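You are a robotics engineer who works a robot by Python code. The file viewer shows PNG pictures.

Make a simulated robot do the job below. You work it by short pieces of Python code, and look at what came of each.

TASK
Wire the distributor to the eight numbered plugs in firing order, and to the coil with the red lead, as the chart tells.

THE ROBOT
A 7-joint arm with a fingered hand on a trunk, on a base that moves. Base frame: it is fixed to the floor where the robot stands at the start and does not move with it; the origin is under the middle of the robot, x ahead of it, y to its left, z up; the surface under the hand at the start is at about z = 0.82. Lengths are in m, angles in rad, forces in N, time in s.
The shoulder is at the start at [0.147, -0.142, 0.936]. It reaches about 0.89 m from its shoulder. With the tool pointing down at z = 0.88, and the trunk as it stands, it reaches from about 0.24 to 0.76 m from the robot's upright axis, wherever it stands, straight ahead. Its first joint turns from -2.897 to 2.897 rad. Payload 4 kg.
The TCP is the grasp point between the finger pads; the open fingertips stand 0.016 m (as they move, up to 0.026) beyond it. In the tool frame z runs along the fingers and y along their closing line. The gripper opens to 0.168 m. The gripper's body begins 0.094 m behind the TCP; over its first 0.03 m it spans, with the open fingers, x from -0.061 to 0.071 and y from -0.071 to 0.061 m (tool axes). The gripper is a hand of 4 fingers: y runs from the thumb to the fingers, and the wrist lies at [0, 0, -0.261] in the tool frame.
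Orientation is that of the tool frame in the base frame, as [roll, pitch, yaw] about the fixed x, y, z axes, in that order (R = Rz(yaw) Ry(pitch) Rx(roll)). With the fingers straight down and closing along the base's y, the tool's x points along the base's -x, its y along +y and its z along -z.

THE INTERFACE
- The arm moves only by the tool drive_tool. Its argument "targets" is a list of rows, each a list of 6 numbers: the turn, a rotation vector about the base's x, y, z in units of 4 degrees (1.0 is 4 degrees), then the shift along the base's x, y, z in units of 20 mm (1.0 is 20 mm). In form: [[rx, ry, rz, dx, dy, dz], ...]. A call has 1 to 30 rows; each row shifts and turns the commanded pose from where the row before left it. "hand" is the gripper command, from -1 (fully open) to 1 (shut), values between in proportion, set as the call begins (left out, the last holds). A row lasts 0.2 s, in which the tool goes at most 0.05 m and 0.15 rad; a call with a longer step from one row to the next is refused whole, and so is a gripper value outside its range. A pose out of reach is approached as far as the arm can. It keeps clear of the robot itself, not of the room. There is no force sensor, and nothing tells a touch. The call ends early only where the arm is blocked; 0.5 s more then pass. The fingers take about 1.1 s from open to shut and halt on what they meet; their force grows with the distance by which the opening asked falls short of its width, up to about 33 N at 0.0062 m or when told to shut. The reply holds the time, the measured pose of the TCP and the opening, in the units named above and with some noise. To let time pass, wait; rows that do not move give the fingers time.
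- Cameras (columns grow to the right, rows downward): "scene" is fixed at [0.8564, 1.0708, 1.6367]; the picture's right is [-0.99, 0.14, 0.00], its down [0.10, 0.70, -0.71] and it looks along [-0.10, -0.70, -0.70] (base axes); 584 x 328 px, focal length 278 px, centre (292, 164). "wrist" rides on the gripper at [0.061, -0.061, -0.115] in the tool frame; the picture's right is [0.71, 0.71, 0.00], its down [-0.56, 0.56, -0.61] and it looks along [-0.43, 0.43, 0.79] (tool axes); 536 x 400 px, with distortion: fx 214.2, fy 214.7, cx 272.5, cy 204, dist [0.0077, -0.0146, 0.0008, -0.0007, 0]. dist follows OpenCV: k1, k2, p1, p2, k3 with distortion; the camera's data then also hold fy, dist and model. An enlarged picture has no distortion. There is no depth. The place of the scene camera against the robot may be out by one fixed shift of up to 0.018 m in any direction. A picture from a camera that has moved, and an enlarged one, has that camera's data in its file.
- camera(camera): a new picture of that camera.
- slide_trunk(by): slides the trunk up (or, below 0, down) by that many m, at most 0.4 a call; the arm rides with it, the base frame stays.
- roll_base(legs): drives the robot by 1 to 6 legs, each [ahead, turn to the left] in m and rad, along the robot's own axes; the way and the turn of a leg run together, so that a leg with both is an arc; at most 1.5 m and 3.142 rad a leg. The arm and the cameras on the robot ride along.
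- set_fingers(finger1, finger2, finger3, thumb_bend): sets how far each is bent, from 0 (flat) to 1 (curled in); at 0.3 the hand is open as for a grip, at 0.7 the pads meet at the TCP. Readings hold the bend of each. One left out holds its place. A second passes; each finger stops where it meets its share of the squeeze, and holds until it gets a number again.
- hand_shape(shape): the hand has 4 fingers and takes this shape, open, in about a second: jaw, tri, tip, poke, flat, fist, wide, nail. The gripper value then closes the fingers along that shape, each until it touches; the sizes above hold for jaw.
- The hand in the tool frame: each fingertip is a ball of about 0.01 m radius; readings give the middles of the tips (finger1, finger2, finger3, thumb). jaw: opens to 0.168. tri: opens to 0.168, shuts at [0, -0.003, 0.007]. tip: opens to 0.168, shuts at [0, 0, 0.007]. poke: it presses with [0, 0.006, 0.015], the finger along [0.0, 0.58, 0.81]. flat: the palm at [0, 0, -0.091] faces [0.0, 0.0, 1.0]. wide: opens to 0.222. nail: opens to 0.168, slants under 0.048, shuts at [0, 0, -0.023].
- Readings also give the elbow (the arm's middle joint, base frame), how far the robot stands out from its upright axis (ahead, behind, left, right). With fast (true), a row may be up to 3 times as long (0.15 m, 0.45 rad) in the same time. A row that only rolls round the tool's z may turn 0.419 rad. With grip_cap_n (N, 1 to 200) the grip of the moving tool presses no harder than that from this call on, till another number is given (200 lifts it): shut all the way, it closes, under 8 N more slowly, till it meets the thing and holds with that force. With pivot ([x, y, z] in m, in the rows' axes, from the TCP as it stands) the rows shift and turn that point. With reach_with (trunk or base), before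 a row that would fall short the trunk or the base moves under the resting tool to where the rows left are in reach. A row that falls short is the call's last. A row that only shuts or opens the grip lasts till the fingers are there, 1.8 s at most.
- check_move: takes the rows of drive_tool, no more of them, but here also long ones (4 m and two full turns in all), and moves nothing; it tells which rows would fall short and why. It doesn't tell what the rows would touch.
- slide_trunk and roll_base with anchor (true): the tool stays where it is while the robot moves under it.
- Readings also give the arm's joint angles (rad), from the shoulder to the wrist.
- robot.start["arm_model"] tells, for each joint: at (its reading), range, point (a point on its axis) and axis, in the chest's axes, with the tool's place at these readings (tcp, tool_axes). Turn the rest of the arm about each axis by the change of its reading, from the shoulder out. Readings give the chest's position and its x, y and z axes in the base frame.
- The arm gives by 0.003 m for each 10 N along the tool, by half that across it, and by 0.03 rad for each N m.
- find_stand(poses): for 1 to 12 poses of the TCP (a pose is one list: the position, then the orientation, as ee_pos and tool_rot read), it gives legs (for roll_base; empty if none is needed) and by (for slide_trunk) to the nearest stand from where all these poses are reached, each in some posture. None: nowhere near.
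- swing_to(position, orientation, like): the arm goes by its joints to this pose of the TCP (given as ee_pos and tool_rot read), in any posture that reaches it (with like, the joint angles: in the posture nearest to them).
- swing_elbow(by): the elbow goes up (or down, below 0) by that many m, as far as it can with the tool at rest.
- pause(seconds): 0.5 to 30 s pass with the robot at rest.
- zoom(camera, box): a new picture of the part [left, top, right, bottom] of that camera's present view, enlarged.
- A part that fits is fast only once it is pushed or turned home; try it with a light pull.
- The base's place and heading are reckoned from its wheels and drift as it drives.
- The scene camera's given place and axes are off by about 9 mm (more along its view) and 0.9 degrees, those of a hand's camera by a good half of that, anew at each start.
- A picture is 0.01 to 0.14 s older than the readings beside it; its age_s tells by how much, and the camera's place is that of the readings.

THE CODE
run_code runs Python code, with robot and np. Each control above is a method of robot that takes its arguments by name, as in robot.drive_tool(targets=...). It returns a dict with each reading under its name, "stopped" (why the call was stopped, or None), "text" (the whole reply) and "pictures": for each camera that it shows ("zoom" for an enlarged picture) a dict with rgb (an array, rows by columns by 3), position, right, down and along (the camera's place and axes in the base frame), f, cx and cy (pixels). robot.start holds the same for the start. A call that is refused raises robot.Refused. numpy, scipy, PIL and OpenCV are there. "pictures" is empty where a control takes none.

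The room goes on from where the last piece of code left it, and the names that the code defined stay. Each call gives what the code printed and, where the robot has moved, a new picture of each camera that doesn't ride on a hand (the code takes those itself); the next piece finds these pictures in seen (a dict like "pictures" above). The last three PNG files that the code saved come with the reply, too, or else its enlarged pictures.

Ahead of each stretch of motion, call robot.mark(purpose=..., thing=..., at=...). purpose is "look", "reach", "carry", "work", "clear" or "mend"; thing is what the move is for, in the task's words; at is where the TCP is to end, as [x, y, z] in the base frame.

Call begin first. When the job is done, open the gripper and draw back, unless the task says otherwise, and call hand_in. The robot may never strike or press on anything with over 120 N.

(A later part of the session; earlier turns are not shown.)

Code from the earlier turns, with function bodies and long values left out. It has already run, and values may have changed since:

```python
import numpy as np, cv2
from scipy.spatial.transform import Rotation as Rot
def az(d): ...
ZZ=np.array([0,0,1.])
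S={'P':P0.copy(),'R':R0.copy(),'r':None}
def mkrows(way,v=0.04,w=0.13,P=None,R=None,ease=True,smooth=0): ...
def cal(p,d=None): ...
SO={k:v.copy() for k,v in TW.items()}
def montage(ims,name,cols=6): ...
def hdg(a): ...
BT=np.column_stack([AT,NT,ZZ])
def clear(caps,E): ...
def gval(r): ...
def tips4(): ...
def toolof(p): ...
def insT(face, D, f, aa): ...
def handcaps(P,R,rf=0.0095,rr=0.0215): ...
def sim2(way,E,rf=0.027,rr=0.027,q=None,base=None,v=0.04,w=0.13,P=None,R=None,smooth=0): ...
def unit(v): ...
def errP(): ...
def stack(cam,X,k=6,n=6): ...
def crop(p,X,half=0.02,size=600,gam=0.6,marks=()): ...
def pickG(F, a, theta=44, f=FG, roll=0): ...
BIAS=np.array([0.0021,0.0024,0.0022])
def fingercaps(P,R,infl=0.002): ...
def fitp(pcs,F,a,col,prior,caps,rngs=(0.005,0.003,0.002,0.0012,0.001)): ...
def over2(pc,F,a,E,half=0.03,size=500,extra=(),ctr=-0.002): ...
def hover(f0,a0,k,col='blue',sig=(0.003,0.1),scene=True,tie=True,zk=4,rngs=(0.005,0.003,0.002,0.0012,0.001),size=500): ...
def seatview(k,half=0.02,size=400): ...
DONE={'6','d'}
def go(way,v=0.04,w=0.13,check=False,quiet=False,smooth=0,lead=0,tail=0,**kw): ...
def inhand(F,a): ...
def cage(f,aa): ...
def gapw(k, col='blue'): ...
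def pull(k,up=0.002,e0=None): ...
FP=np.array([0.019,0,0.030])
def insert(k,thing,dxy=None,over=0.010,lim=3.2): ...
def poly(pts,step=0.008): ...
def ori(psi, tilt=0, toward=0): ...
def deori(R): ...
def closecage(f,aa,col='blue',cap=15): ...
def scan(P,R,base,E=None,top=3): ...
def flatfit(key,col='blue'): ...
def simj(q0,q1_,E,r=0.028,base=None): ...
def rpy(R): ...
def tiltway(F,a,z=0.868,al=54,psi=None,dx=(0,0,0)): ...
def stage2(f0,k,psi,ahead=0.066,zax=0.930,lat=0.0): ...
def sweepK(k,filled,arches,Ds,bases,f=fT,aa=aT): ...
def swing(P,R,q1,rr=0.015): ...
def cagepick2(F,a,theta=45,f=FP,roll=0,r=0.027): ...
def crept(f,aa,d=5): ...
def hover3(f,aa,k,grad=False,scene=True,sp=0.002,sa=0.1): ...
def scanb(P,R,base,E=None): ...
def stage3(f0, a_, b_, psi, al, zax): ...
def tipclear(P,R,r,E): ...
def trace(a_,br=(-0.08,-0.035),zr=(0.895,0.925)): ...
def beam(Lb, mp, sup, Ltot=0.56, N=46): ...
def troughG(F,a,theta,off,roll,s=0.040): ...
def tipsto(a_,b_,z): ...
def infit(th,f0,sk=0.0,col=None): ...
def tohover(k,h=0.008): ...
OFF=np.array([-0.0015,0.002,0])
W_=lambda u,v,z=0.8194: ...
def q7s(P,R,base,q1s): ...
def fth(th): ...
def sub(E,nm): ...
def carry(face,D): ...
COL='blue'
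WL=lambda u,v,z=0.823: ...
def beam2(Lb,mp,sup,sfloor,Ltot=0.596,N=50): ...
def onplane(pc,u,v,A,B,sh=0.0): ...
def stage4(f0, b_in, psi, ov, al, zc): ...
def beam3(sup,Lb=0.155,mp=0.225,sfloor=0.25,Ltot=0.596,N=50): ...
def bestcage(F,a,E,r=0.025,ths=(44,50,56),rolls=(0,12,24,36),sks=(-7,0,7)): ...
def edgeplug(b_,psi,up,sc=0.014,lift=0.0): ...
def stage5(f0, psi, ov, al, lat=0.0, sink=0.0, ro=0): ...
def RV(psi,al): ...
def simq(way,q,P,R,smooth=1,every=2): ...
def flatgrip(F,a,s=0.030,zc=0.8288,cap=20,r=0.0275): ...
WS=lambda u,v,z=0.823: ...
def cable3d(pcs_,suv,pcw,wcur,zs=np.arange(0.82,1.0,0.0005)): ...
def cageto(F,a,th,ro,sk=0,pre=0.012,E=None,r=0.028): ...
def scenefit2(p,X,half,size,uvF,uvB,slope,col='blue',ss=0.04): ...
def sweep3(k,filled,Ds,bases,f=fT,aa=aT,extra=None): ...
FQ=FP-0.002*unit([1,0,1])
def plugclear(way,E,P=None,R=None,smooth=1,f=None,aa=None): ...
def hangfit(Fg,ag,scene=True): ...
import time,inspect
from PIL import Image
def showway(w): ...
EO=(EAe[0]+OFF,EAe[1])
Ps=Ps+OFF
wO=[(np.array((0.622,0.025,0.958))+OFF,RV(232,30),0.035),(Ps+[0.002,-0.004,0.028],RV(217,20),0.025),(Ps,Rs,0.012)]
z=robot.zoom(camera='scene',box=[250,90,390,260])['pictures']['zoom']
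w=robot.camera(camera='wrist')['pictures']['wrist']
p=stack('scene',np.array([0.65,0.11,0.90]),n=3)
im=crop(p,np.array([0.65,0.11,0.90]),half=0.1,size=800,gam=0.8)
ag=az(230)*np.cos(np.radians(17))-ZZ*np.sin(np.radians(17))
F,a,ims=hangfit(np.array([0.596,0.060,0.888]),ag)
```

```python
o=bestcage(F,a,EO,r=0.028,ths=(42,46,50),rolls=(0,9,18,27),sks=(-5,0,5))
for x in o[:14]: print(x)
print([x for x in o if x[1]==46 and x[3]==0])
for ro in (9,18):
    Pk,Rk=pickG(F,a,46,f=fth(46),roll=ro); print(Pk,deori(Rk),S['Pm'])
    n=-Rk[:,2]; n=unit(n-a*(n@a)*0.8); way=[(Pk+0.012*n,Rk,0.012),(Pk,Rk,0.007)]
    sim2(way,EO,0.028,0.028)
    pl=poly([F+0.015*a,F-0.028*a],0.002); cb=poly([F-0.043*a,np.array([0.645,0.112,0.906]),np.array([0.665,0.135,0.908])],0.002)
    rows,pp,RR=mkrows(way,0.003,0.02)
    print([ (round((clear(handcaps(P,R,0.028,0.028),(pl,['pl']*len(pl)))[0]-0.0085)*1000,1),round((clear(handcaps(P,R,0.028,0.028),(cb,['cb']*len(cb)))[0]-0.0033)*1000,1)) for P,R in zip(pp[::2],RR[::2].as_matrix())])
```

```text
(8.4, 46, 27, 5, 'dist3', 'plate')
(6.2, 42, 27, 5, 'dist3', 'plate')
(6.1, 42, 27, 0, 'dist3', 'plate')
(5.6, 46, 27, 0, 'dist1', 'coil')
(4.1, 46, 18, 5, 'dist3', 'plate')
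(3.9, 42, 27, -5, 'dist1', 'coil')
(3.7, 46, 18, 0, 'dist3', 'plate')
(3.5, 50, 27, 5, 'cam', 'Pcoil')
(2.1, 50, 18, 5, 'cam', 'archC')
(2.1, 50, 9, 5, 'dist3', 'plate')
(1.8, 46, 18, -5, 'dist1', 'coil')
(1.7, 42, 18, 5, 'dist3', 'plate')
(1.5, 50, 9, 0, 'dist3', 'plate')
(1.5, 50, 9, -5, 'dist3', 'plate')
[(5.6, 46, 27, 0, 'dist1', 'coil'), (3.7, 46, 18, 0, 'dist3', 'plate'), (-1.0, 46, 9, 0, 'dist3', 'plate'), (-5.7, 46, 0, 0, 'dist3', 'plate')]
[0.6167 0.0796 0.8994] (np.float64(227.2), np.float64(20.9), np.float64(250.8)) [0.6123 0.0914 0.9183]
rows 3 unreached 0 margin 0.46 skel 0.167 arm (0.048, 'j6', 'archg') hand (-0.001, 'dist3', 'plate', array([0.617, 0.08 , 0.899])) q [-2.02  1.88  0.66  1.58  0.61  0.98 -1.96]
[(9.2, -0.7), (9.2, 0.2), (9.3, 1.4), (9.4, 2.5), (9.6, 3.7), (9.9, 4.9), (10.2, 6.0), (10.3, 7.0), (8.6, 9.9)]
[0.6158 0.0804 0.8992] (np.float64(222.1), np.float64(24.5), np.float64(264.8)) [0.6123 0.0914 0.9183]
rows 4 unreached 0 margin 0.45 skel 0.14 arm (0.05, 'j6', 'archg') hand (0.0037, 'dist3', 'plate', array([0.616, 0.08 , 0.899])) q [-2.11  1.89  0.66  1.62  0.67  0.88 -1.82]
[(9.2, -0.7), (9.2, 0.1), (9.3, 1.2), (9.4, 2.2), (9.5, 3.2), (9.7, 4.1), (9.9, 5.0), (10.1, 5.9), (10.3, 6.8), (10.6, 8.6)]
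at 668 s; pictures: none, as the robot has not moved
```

```python
f,aa,ims=cageto(F,a,46,20,1,E=EO)
print(tips4())
p=stack('scene',np.array([0.63,0.09,0.90]),n=3); im=crop(p,np.array([0.63,0.09,0.90]),half=0.08,size=500,gam=0.8); montage(ims+[im],'m.png',2)
```

```text
rows 4 unreached 0 margin 0.45 skel 0.134 arm (0.051, 'j6', 'archg') hand (0.0037, 'cam', 'archC', array([0.611, 0.081, 0.908])) q [-2.12  1.88  0.67  1.62  0.69  0.87 -1.77]
resid [-0.6  0.3  0.7] [-2.13  1.89  0.68  1.61  0.69  0.87 -1.77]

face [22.  -5.2 26.8] skew -3.9 theta 46.7 [(90, 0.07)] r [27.1 27.6 28.  28.6] z [7.6 7.4 5.9 7.6] lat 
front s 15.0 off -12.5 lat 19.5; rear s 44.4 off 13.9 lat 19.7; 
r [27.1 27.6 28.  28.6] z [7.6 7.4 5.9 7.6] lat [-0.5  0.5  0.3  0.1] zW [0.8928 0.8813 0.8947 0.9052]
at 670 s; pictures: scene, m.png
```

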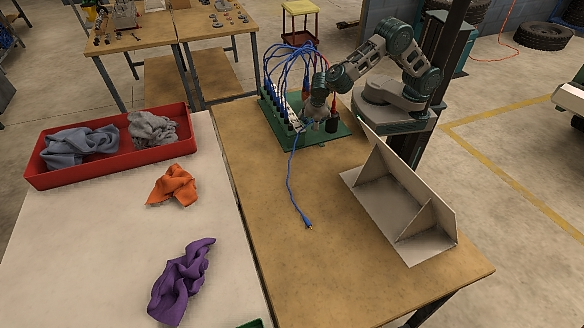

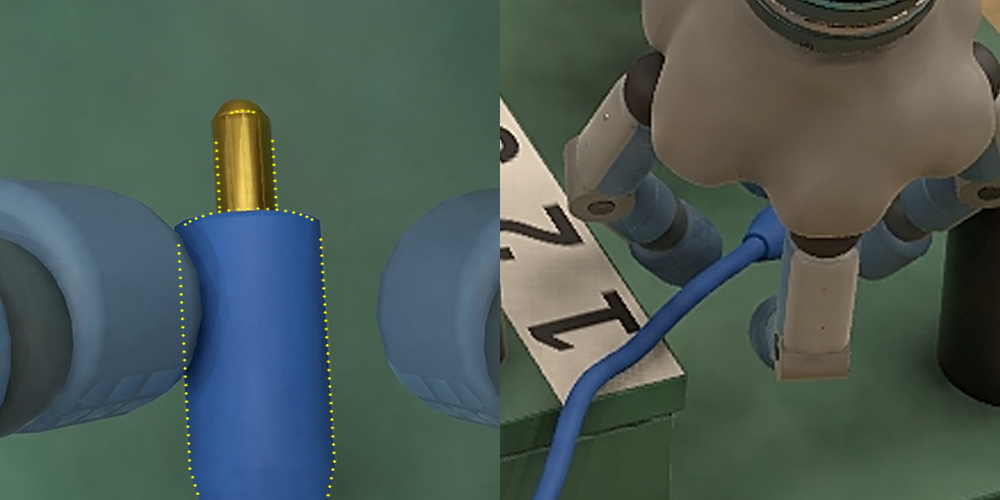

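```python
B=S['Rm']@BT
for th in (50,55,60):
    t=np.radians(th); a1=unit([np.sin(t),-0.07,np.cos(t)])
    f1,a1,ims1=hover(f,a1,None,col=COL,sig=(0.004,0.2),scene=False); cage(f1,a1); print(S['F'],hdg(S['a']),np.degrees(np.arcsin(S['a'][2])))
im2=over2(cal(stack('scene',S['F'],n=3)),S['F']-OFF,S['a'],None,half=0.06,size=500,ctr=-0.04)
montage(ims1+[im2],'m.png',2); print(FP,fth(46),FQ)
```

```text
face [22.2 -5.2 26.4] skew -3.9 theta 47.2 [(87, 0.05)] r [27.1 27.6 28.  28.6] z [7.6 7.4 5.9 7.6] lat 
front s 14.8 off -12.2 lat 19.5; rear s 44.4 off 13.9 lat 19.7; 
[0.6012 0.0541 0.8841] 234.65279412920978 -22.017593744969464

face [22.2 -5.2 26.5] skew -4.0 theta 47.1 [(87, 0.05)] r [27.1 27.6 28.  28.6] z [7.6 7.4 5.9 7.6] lat 
front s 14.8 off -12.2 lat 19.5; rear s 44.4 off 13.9 lat 19.7; 
[0.6012 0.0541 0.8841] 234.71500708054128 -22.144175168482015

face [22.2 -5.2 26.5] skew -4.0 theta 47.1 [(87, 0.06)] r [27.1 27.6 28.  28.6] z [7.6 7.4 5.9 7.6] lat 
front s 14.8 off -12.2 lat 19.5; rear s 44.4 off 13.9 lat 19.7; 
[0.6012 0.0541 0.8841] 234.69652623208475 -22.108156597349105
[0.019 0.    0.03 ] [0.0194 0.     0.0297] [0.0176 0.     0.0286]
at 670 s; pictures: m.png
```

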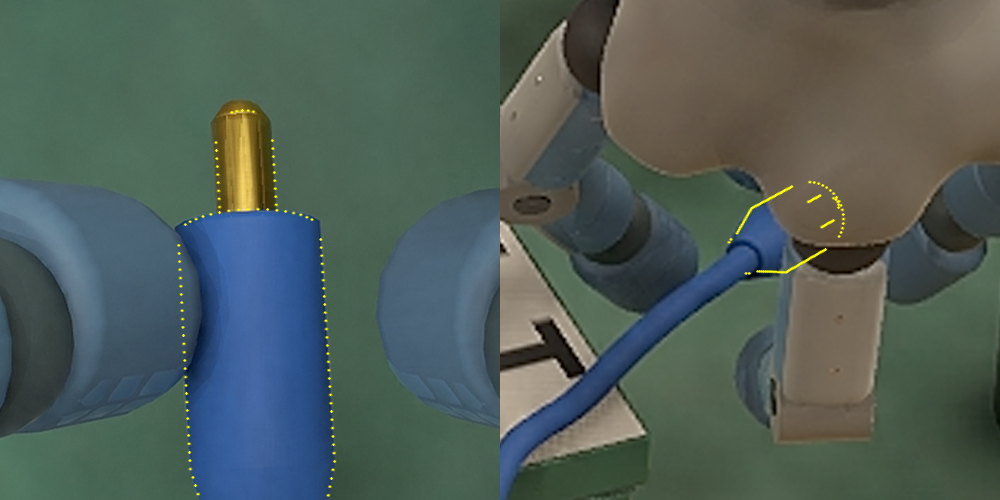

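```python
Fh,ah=S['F'].copy(),S['a'].copy()
pw=stack('wrist',Fh-0.016*ah,k=3,n=3); pcw=cal(pw); Pp,Rp=toolof(pw); B=Rp@BT; caps=fingercaps(Pp,Rp); ims=[]
for th in (47,52,57):
    t=np.radians(th); a0=B@unit([np.sin(t),-0.07,np.cos(t)])
    def pri(F,a):
        u=B.T@a; return np.r_[(F-Fh)/0.006,(np.arctan2(u[0],u[2])-t)/0.002]
    Fx,ax_,info,_=fitp([pcw],Fh,a0,'blue',pri,caps,(0.003,0.002,0.0012,0.001))
    f1,a1=B.T@(Fx-Pp),B.T@ax_; print(th,np.round(f1*1000,1),info,Fx); cage(f1,a1)
    ims.append(over2(pcw,Fx,ax_,None,half=0.04,size=560,ctr=-0.014))
montage(ims,'m.png',3)
```

```text
47 [22.  -5.2 26.9] [(106, 0.05)] [0.6014 0.0539 0.8836]
front s 15.0 off -12.7 lat 19.5; rear s 44.5 off 13.5 lat 19.7; 
52 [23.4 -5.2 25.3] [(106, 0.03)] [0.6004 0.0539 0.8855]
front s 13.9 off -11.8 lat 19.5; rear s 45.6 off 11.7 lat 19.7; 
57 [24.8 -5.1 23.4] [(106, 0.06)] [0.5993 0.0539 0.8876]
front s 13.0 off -10.5 lat 19.5; rear s 46.6 off 10.2 lat 19.7;
at 670 s; pictures: m.png
```

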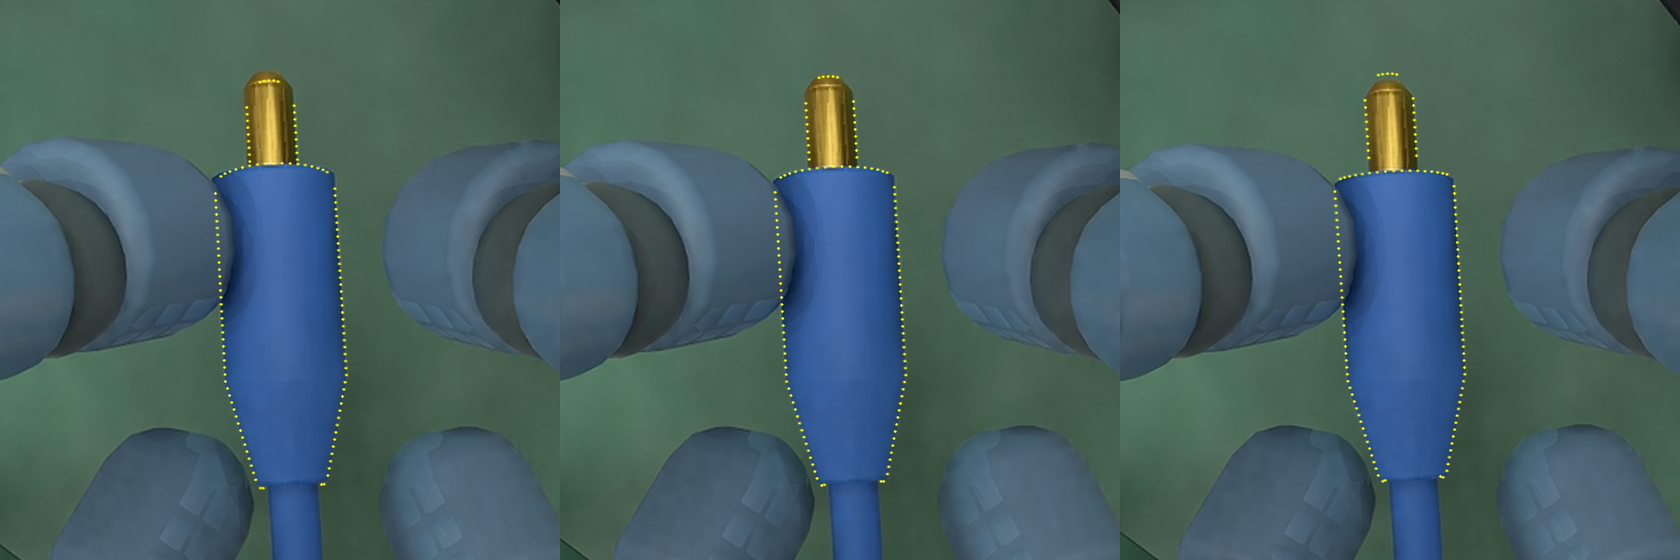

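```python
t=np.radians(52); F=np.array([0.6004,0.0539,0.8855]); a=B@unit([np.sin(t),-0.068,np.cos(t)]); print(hdg(a),np.degrees(np.arcsin(a[2])))
for th,ro in ((48,20),(48,24),(50,20),(50,24)):
    t=np.radians(th); u=np.array([np.sin(t),0,np.cos(t)]); ft=fth(th)-0.002*u+[0,-0.0012,0]
    Pk,Rk=pickG(F,a,th,f=ft,roll=ro); cage(ft,u); print(th,ro,np.round((Pk-S['Pm'])*1000,1),deori(Rk),np.degrees(Rot.from_matrix(Rk@S['Rm'].T).magnitude()),sorted([(round(clear([c],EO)[0],4),)+clear([c],EO)[1:] for c in handcaps(Pk,Rk,0.028,0.028)])[:3])
print(sorted([(round(clear([c],EO)[0],4),)+clear([c],EO)[1:] for c in handcaps(S['Pm'],S['Rm'],0.028,0.028)])[:3])
```

```text
232.78013940826028 -17.582085732902804
front s 12.5 off -15.7 lat 19.5; rear s 42.5 off 10.0 lat 19.7; 
48 20 [-0.4 -1.9  2.3] (np.float64(222.5), np.float64(29.8), np.float64(263.5)) 5.692670994528014 [(0.0051, 'dist3', 'plate'), (0.006, 'dist1', 'coil'), (0.0083, 'tip3', 'plate')]
front s 12.5 off -15.7 lat 19.5; rear s 42.5 off 10.0 lat 19.7; 
48 24 [-0.7 -1.5  2. ] (np.float64(220.4), np.float64(31.9), np.float64(267.7)) 6.582045559831387 [(0.0059, 'dist1', 'coil'), (0.0071, 'dist3', 'plate'), (0.0079, 'prox1', 'coil')]
front s 12.1 off -15.1 lat 19.5; rear s 43.0 off 9.5 lat 19.7; 
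50 20 [-0.6 -2.   2.4] (np.float64(222.9), np.float64(28.3), np.float64(266.3)) 4.498269776814841 [(0.0045, 'dist1', 'coil'), (0.0063, 'dist3', 'plate'), (0.0085, 'prox1', 'coil')]
front s 12.1 off -15.1 lat 19.5; rear s 43.0 off 9.5 lat 19.7; 
50 24 [-0.9 -1.6  2.1] (np.float64(220.9), np.float64(30.5), np.float64(270.6)) 5.63117947451389 [(0.0042, 'dist1', 'coil'), (0.0058, 'prox1', 'coil'), (0.0082, 'dist3', 'plate')]
[(0.0059, 'dist3', 'plate'), (0.0066, 'dist1', 'coil'), (0.007, 'cam', 'archC')]
at 670 s; pictures: none, as the robot has not moved
```

```python
th=48; t=np.radians(th); u=np.array([np.sin(t),0,np.cos(t)]); nrm=np.array([-np.cos(t),0,np.sin(t)])
ft=np.array([0,-0.0015,0.007])+0.0277*u+0.001*nrm; cage(ft,u)
Pk,Rk=pickG(F,a,th,f=ft,roll=22); print(np.round((Pk-S['Pm'])*1000,1),sorted([(round(clear([c],EO)[0],4),)+clear([c],EO)[1:] for c in handcaps(Pk,Rk,0.028,0.028)])[:3])
go([(S['P']+(Pk-S['Pm']),Rk,0.004)],w=0.07,quiet=True); print('resid',np.round((S['Pm']-Pk)*1000,1))
f,aa=inhand(F,a)
f,aa,ims=hover(f,aa,None,col=COL,sig=(0.003,0.03),scene=False); cage(f,aa); montage(ims,'m.png',1)
```

```text
front s 12.5 off -13.9 lat 19.5; rear s 42.5 off 11.8 lat 19.7; 
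[ 0.1 -1.5  0.4] [(0.0045, 'dist3', 'plate'), (0.0064, 'dist1', 'coil'), (0.0079, 'tip3', 'plate')]
resid [ 1.2  0.6 -0.1]

face [20.5 -2.4 26.1] skew -0.7 theta 45.7 [(97, 0.03)] r [27.1 27.6 28.  28.6] z [7.6 7.4 5.9 7.6] lat 
front s 13.3 off -12.8 lat 19.5; rear s 42.3 off 14.1 lat 19.7;
at 671 s; pictures: scene, m.png
```

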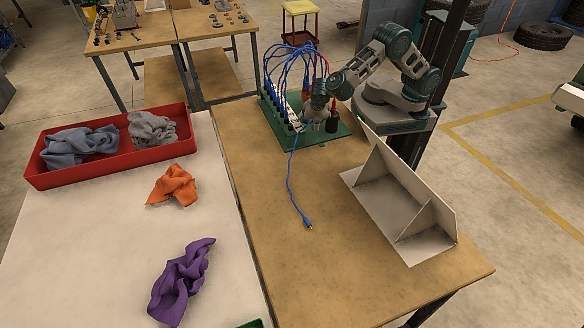

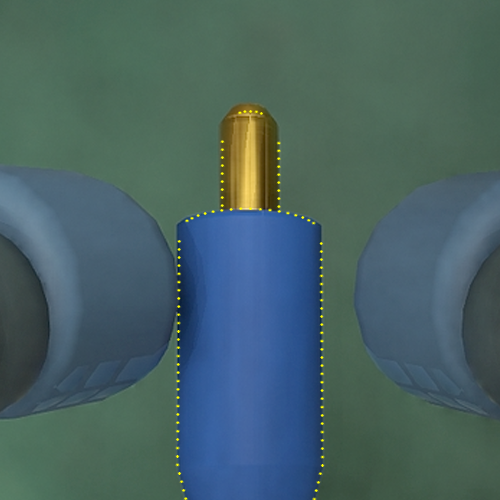

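```python
go([(S['P'],S['R'],0.002)],hand=1.0,grip_cap_n=15,tail=4,quiet=True)
print(tips4())
def thfit(f,aa,ths,col='blue',k=3):
    B=S['Rm']@BT; Fh=S['Pm']+B@f; pw=stack('wrist',Fh-0.012*(B@aa),k=k,n=3); pcw=cal(pw); Pp,Rp=toolof(pw); B=Rp@BT; caps=fingercaps(Pp,Rp); ims=[]; out=[]
    for th in ths:
        t=np.radians(th); a0=B@unit([np.sin(t),aa[1],np.cos(t)])
        def pri(F,a):
            u=B.T@a; return np.r_[(F-Fh)/0.006,(np.arctan2(u[0],u[2])-t)/0.002]
        Fx,ax_,info,_=fitp([pcw],Fh,a0,col,pri,caps,(0.004,0.003,0.002,0.0012,0.001))
        f1,a1=B.T@(Fx-Pp),B.T@ax_; print(th,np.round(f1*1000,1),'skew %.1f'%np.degrees(np.arcsin(a1[1])),info); cage(f1,a1); out.append((f1,a1))
        ims.append(over2(pcw,Fx,ax_,None,half=0.035,size=520,ctr=-0.012))
    return out,ims
out,ims=thfit(np.array([0.019,-0.001,0.029]),np.array([0.707,0,0.707]),(41,45,49)); montage(ims,'m.png',3)
```

```text
r [17.9 16.6 16.5 16.5] z [7.  6.  5.8 7.5] lat [-0.4 -0.4  0.4  0.5] zW [0.8942 0.8863 0.8946 0.9019]
41 [18.7 -0.3 25.6] skew -2.8 [(51, 0.18)]
front s 18.0 off -7.3 lat 11.8; rear s 35.0 off 10.2 lat 11.4; 
45 [16.3 -0.2 32.2] skew -5.8 [(26, 0.07)]
front s 20.3 off -14.9 lat 11.8; rear s 38.4 off 1.4 lat 11.4; 
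49 [18.4  1.8 28.9] skew 1.6 [(38, 0.05)]
front s 18.7 off -12.5 lat 11.8; rear s 38.0 off 2.6 lat 11.4;
at 673 s; pictures: scene, m.png
```

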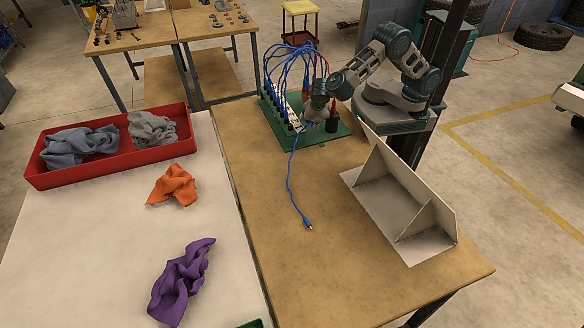

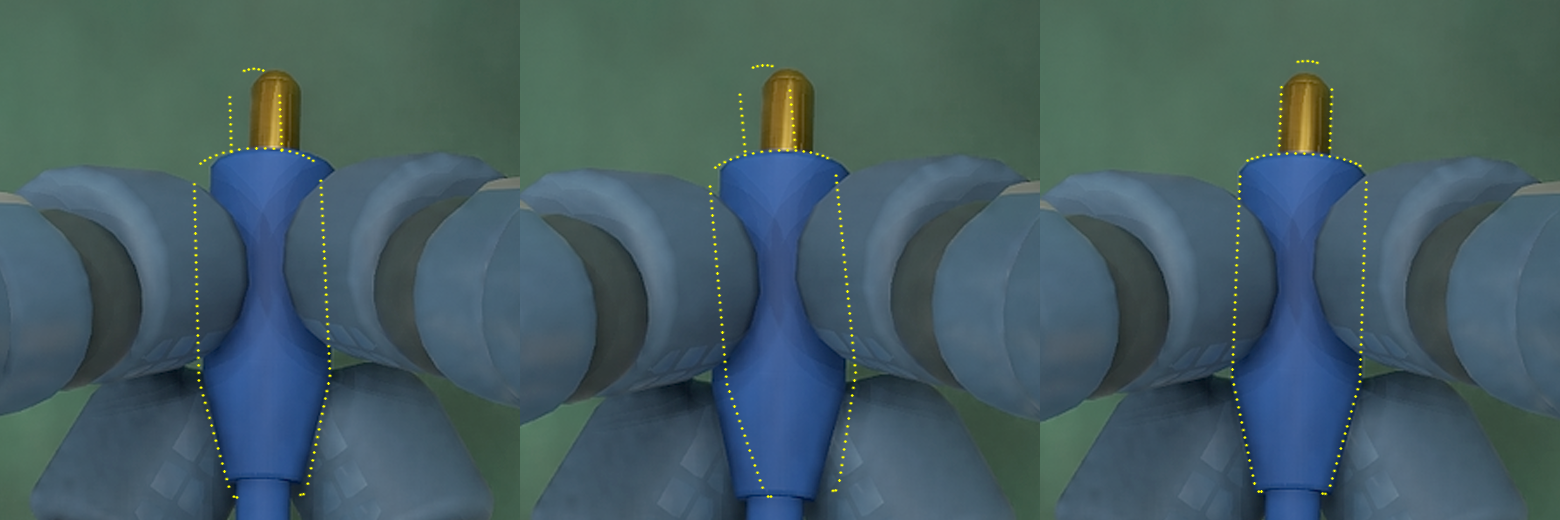

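```python
out,ims=thfit(np.array([0.018,0.0018,0.029]),np.array([0.707,0.028,0.707]),(40,43,46)); montage(ims,'m.png',3)
f_,a_=out[1]
sweep3('1',DONE,range(240,361,15),[S['base'][0]],f=f_,aa=a_)
```

```text
40 [18.2  1.8 26.6] skew 1.0 [(68, 0.04)]
front s 18.5 off -8.0 lat 11.8; rear s 35.3 off 9.8 lat 11.4; 
43 [18.7  1.8 26.3] skew 1.1 [(68, 0.05)]
front s 18.2 off -8.4 lat 11.8; rear s 35.9 off 8.6 lat 11.4; 
46 [17.6  1.7 29.6] skew 1.5 [(44, 0.07)]
front s 19.2 off -12.4 lat 11.8; rear s 37.8 off 3.6 lat 11.4; 
== 1
240 7.4/6.5 tip1/t1 soft 24  | 0.23: 
255 7.3/6.4 tip1/t1 soft 26  | 0.23: 
270 7.4/6.5 tip1/t1 soft 29  | 0.23: -1.1(0.27,0.4) -0.8(0.31,0.6) -0.5(0.29,0.6)
285 7.3/6.4 tip1/t1 soft 31  | 0.23: -1.7(0.33,0.1) -1.4(0.42,0.3) -1.1(0.45,0.4) -0.8(0.45,0.6) -0.5(0.43,0.7) -0.2(0.36,0.7)
300 7.4/6.5 tip1/t1 soft 27  | 0.23: -2.0(0.50,-0.0) -1.7(0.56,0.1) -1.4(0.54,0.3) -1.1(0.36,0.4) -0.8(0.28,0.5) -0.5(0.30,0.6) -0.2(0.42,0.7) 0.1(0.37,0.6) 0.4(0.18,0.4)
315 7.3/6.4 tip1/t1 soft 24  | 0.23: -2.0(0.72,-0.1) -1.7(0.53,0.0) -1.4(0.31,0.1) -0.2(0.21,0.6) 0.1(0.41,0.6) 0.4(0.40,0.5) 0.7(0.26,0.3)
330 7.4/6.5 tip1/t1 soft 22  | 0.23: -2.0(0.58,-0.2) -1.7(0.35,-0.2) 0.1(0.19,0.6) 0.4(0.41,0.5) 0.7(0.34,0.4)
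345 7.3/6.4 tip1/t1 soft 17  | 0.23: -2.0(0.45,-0.5) -1.7(0.24,-0.5) 0.4(0.19,0.4) 0.7(0.34,0.3)
360 6.5/2.8 prox3/P2 soft 9  | 0.23: -2.0(0.28,-0.9) -1.7(0.22,-0.9) 0.7(0.20,0.1)
at 673 s; pictures: m.png
```

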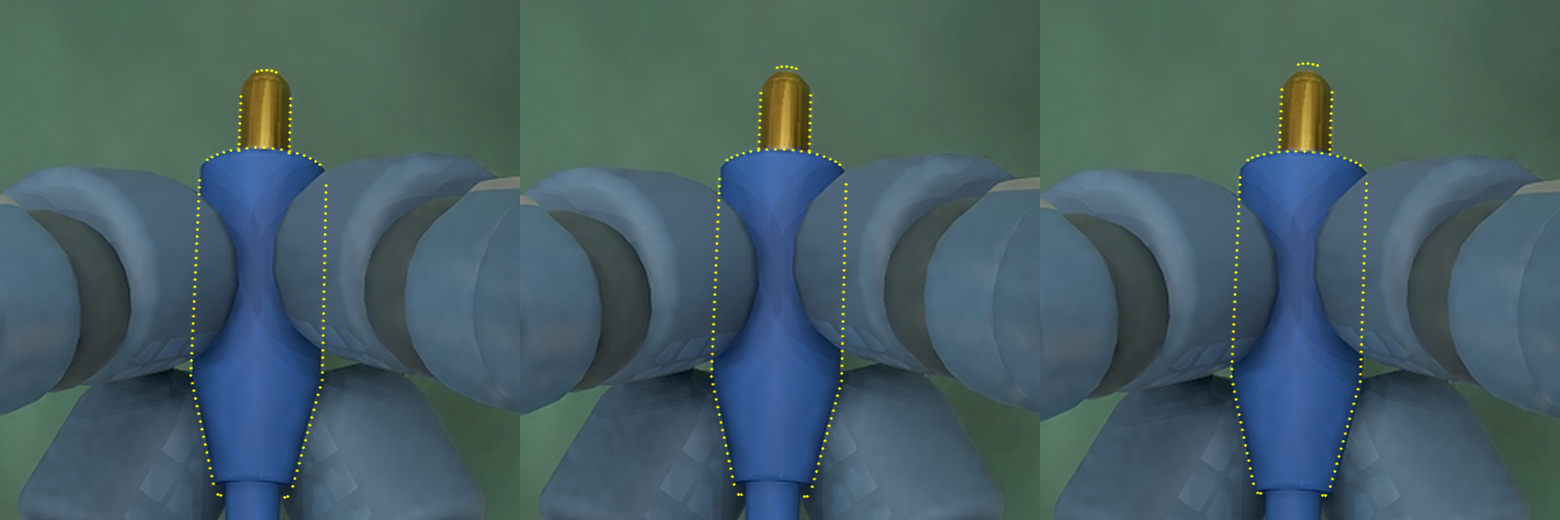

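```python
t=np.radians(41); f_=np.array([0.0172,0.0017,0.029]); a_=unit([np.sin(t),0.018,np.cos(t)])
for D in (315,325,335):
    Ph,Rh=insT(SO['1']+OFF+[0,0,0.0155+0.010],D,f_,a_); print(D,Ph,deori(Rh))
    wL=[(S['P']+[0.006,0.01,0.035],ori(218,26,268),0.02),(np.array([0.665,0.125,0.99]),ori(185,26,295),0.03),(Ph+[-0.008,0.003,0.014],Rh,0.025),(Ph,Rh,0.01)]
    sim2(wL,EO,0.017,0.017,smooth=1); print(plugclear(wL,EO))
    go(wL,check=True,smooth=1)
```

```text
315 [0.7195 0.135  0.9882] (np.float64(136.6), np.float64(41.0), np.float64(315.0))
rows 15 unreached 0 margin 0.41 skel 0.119 arm (0.061, 'j5', 'chart') hand (0.0169, 'dist3', 'plate', array([0.617, 0.083, 0.911])) q [-2.39  1.94  0.72  1.34  0.85  0.6  -0.25]
(0.006989147816542798, 'plug', 't1', [0.719, 0.135, 0.988])
17 every row is in reach
fingertips at the last pose, as now bent (base frame): [[0.725, 0.148, 0.975], [0.737, 0.135, 0.991], [0.721, 0.119, 0.991], [0.709, 0.13, 0.976]]
325 [0.719  0.134  0.9882] (np.float64(146.6), np.float64(41.0), np.float64(325.0))
rows 14 unreached 0 margin 0.29 skel 0.119 arm (0.061, 'j5', 'chart') hand (0.0169, 'dist3', 'plate', array([0.617, 0.083, 0.911])) q [-2.48  2.06  0.64  1.47  0.69  0.5  -0.29]
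(0.006989147816542798, 'plug', 't1', [0.719, 0.134, 0.988])
16 every row is in reach
fingertips at the last pose, as now bent (base frame): [[0.722, 0.147, 0.975], [0.736, 0.137, 0.991], [0.724, 0.118, 0.992], [0.71, 0.127, 0.976]]
335 [0.7186 0.133  0.9882] (np.float64(156.6), np.float64(41.0), np.float64(335.0))
rows 13 unreached 0 margin 0.18 skel 0.119 arm (0.061, 'j5', 'chart') hand (0.0163, 'tip3', 'P2', array([0.719, 0.133, 0.988])) q [-2.54  2.18  0.56  1.58  0.53  0.4  -0.38]
(0.006989147816542798, 'plug', 't1', [0.719, 0.133, 0.988])
16 every row is in reach
fingertips at the last pose, as now bent (base frame): [[0.72, 0.146, 0.975], [0.735, 0.138, 0.991], [0.726, 0.118, 0.992], [0.711, 0.124, 0.976]]
at 673 s; pictures: scene
```

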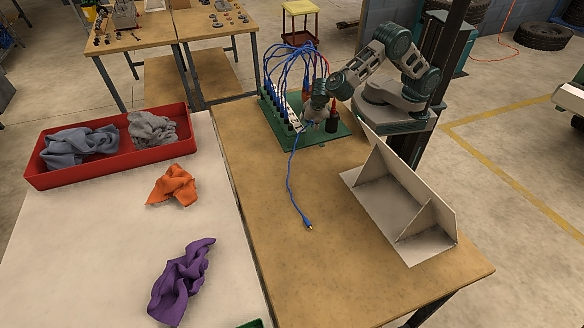

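```python
D=312; Ph,Rh=insT(SO['1']+OFF+[0,0,0.0155+0.010],D,f_,a_)
wL=[(S['P']+[0.006,0.01,0.035],ori(218,26,268),0.02),(np.array([0.665,0.125,0.99]),ori(183,26,293),0.03),(Ph+[-0.008,0.003,0.014],Rh,0.025),(Ph,Rh,0.01)]
robot.mark(purpose='carry',thing='last blue lead, to plug 1',at=list(map(float,Ph)))
go(wL,smooth=1); print(tips4())
time.sleep(0.3)
f_,a_,ims=hover(f_,a_,'1'); cage(f_,a_)
montage(ims,'m.png',2)
z=robot.zoom(camera='scene',box=[240,70,400,250])['pictures']['zoom']; Image.fromarray(z['rgb']).resize((1460,820),Image.LANCZOS).save('z.png')
```

```text
t 676.6 pos [0.7204 0.1353 0.988 ] err mm [ 0.7  0.1 -0.2] deg [-0.01  0.06  0.14] q [-2.29  1.84  0.7   1.38  0.87  0.61 -0.21] base [ 0.2336 -0.0021  0.0026  1.1048] bend [0.67, 0.67, 0.68, 0.67]
r [15.6 17.8 14.2 14.3] z [6.2 7.1 5.6 6.1] lat [-0.1  0.3  0.   0. ] zW [0.9758 0.9905 0.9905 0.977 ]
wrist hole off [-2.2 -0.5] sc 84; scene hole off [ 0.2 -0.2] sc 75; 
face [13.3  2.8 31.3] skew -2.0 theta 32.1 [(37, 0.03), (20, 0.29)] r [15.6 17.8 14.2 14.3] z [6.2 7.1 5.6 6.1] lat 
tip-hole [ 2.3 -4.5 11.2] lean [ 3.6 -8.5]
front s 22.6 off -11.1 lat 10.5; rear s 34.0 off 7.5 lat 11.4;
at 677 s; pictures: scene, m.png, z.png
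```

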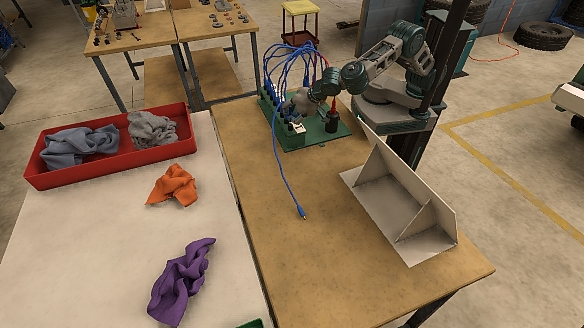

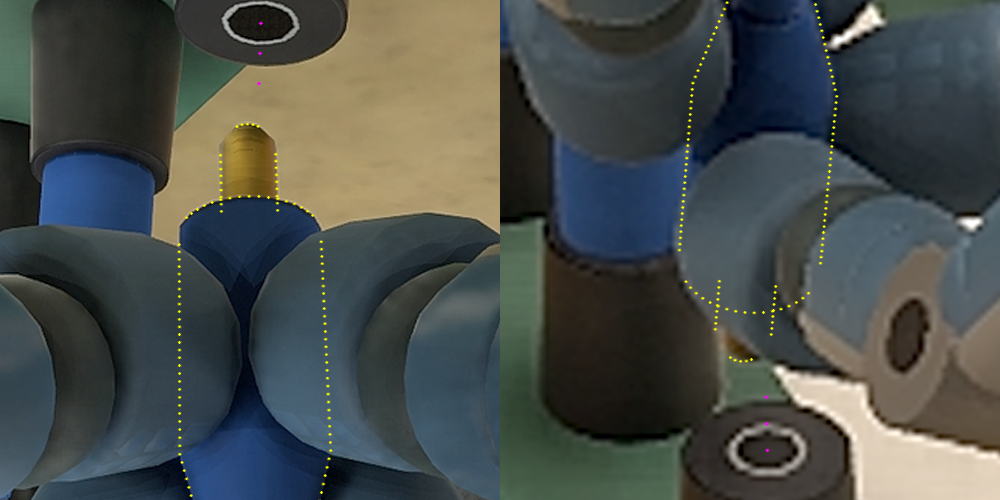

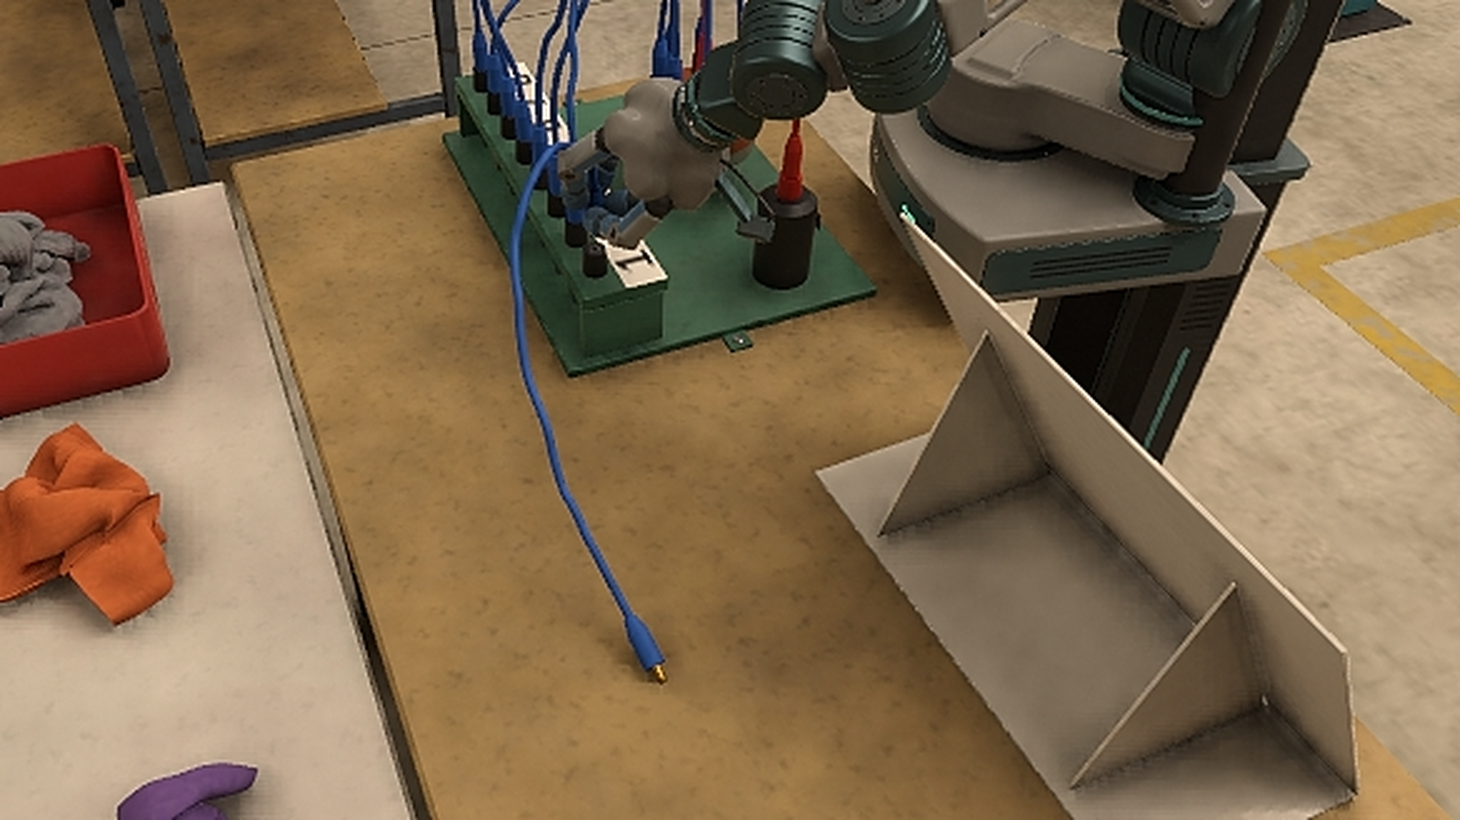

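```python
P1,R1=tohover('1',h=0.007)
go([(P1,R1,0.005)],w=0.06)
time.sleep(0.2)
f_,a_,ims=hover(f_,a_,'1',sig=(0.002,0.06)); cage(f_,a_)
montage(ims,'m.png',2)
```

```text
seated pose (np.float64(132.5), np.float64(32.4), np.float64(316.4)) (0.010645644629812288, 'tip1', 't1') (0.010538307778042395, 'tip3', 'P2')
t 677.7 pos [0.7214 0.1334 0.9853] err mm [1.  0.8 0.1] deg [-0.2  -0.29  0.07] q [-2.28  1.93  0.64  1.38  0.68  0.7  -0.17] base [ 0.2336 -0.0022  0.0026  1.1048] bend [0.67, 0.67, 0.68, 0.67]
wrist hole off [-1.9 -0.4] sc 86; scene hole off [ 0.2 -0.1] sc 75; 
face [13.2  2.7 31.3] skew -3.7 theta 32.1 [(38, 0.18), (27, 0.35)] r [15.6 17.8 14.2 14.3] z [6.2 7.1 5.6 6.1] lat 
tip-hole [0.4 0.4 8.2] lean [-0.7 -1.4]
front s 22.5 off -11.1 lat 10.5; rear s 34.0 off 7.5 lat 11.4;
at 678 s; pictures: scene, m.png
```

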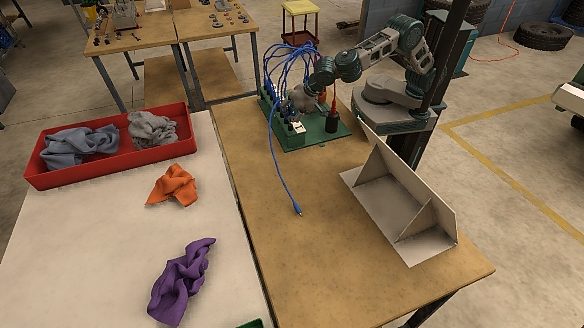

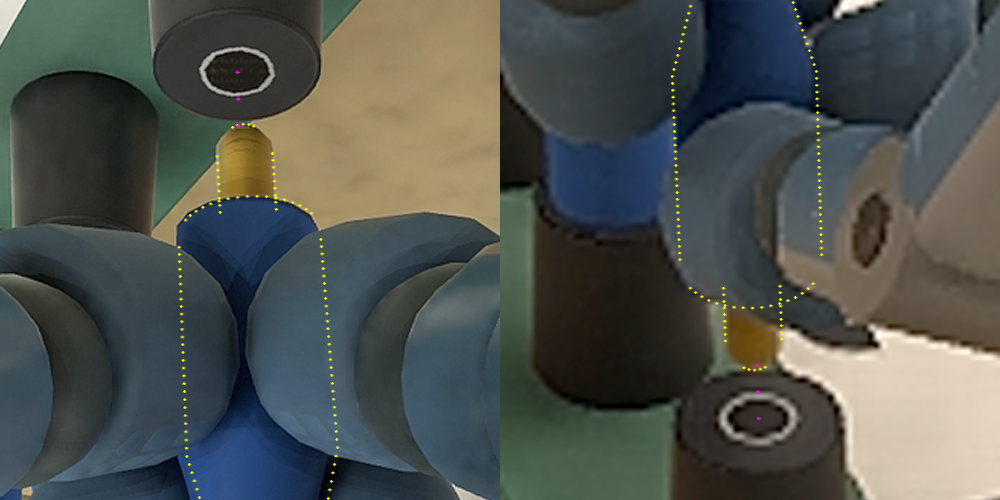

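```python
tip=S['F']+0.0155*S['a']; S['a']=unit([0.002,-0.004,-1]); S['F']=tip-0.0155*S['a']
BIAS[:]=errP()
insert('1','last blue lead, into plug 1')
```

```text
entered, extra give mm 1.6 r [15.6 17.8 14.2 14.3] z [6.2 7.1 5.6 6.1] lat 
pressed, give mm 10.5 xy [ 0.3 -0.6] r [14.5 17.8 14.2 13.2] z [5.1 7.1 5.6 4.8] lat
at 681 s; pictures: scene, m.png
```

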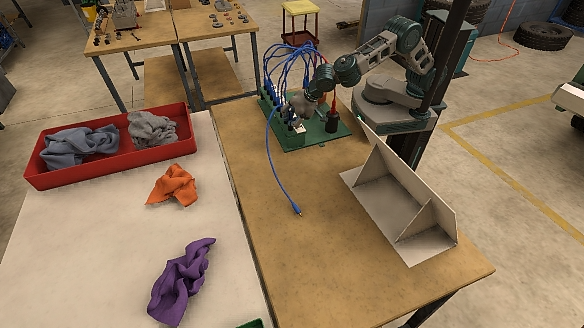

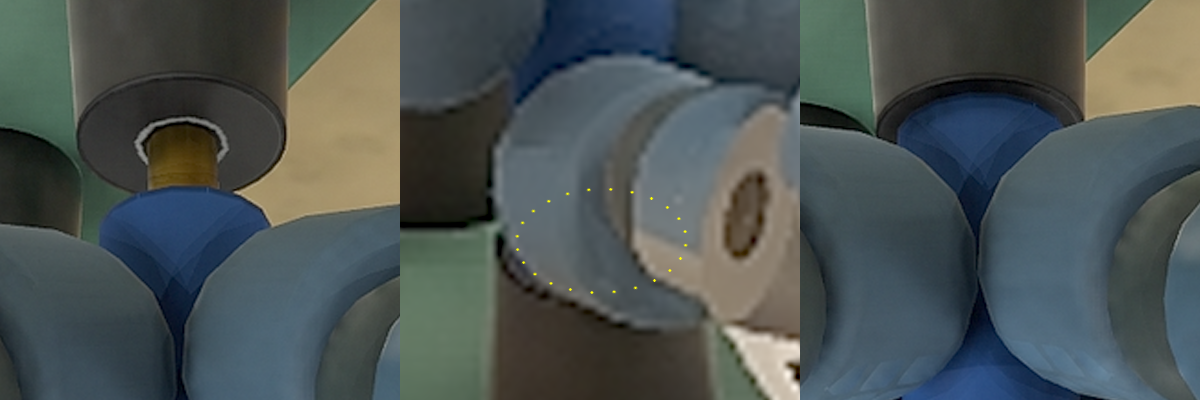

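```python
robot.mark(purpose='work',thing='last blue lead, light pull at plug 1',at=list(map(float,S['Pm']+[0,0,0.002])))
print(S['e0'],errP(),S['Pm'])
pull('1',up=0.0035)
print(errP(),S['Pm'])
montage([gapw('1'),seatview('1')],'m.png',2)
p2=stack('scene',np.array([0.75,0.49,0.84]),n=3); X2=np.array([0.75,0.49,0.84]); im=crop(p2,X2,half=0.09,size=700,gam=0.8); (im if hasattr(im,'save') else Image.fromarray(im)).save('z.png')
```

```text
0.0001496401020165683 [ 0.0003 -0.0006  0.0106] [0.7204 0.1314 0.9621]
pull, err z mm -4.2 r [15.5 17.8 14.2 13.3] z [5.4 7.1 5.6 5.8] lat 
[ 0.0019  0.0005 -0.0042] [0.722  0.1325 0.9613]
at 682 s; pictures: scene, m.png, z.png
```

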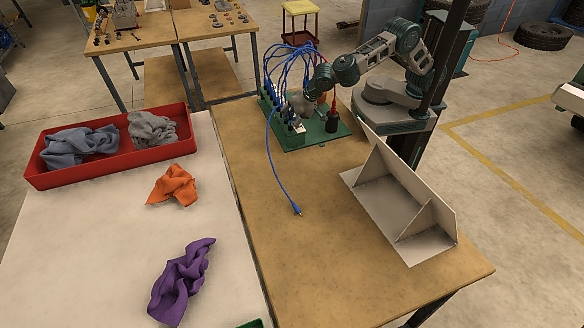

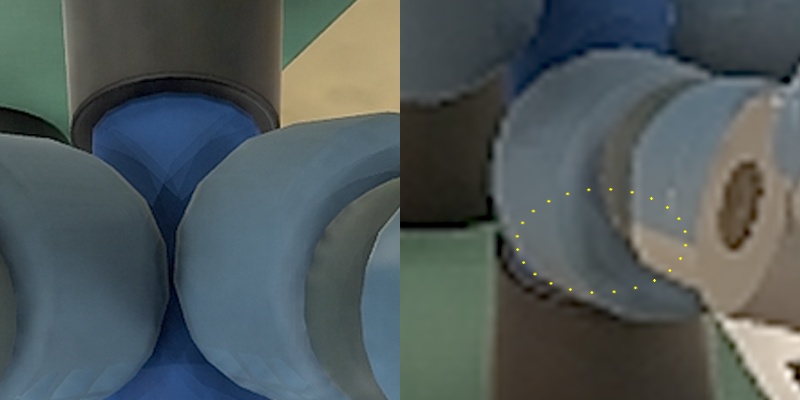

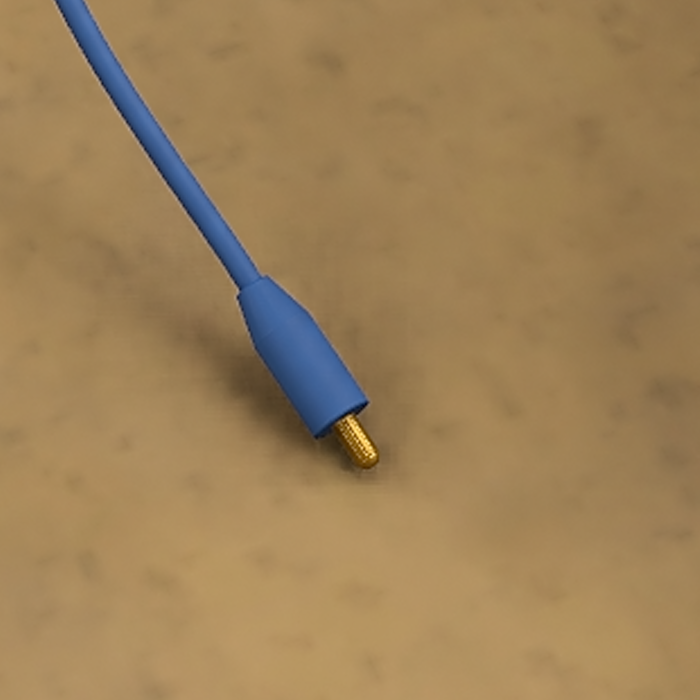

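```python
DONE.add('1')
F,a,im=scenefit2(p2,X2,0.09,700,(342,418),(252,285),27,ss=0.15)
zz=robot.zoom(camera='scene',box=[230,85,350,230])['pictures']['zoom']; pcA=cal(zz)
k=2.5; Image.fromarray(zz['rgb']).resize((1460,820),Image.LANCZOS).save('z.png')
w=robot.camera(camera='wrist')['pictures']['wrist']; Image.fromarray(w['rgb']).resize((804,600)).save('w.png')
montage([im],'m.png',1)
```

```text
F [0.7546 0.502  0.8278] heading 118.5 slope 26.6 [(115, 0.27)]
at 682 s; pictures: z.png, w.png, m.png
```

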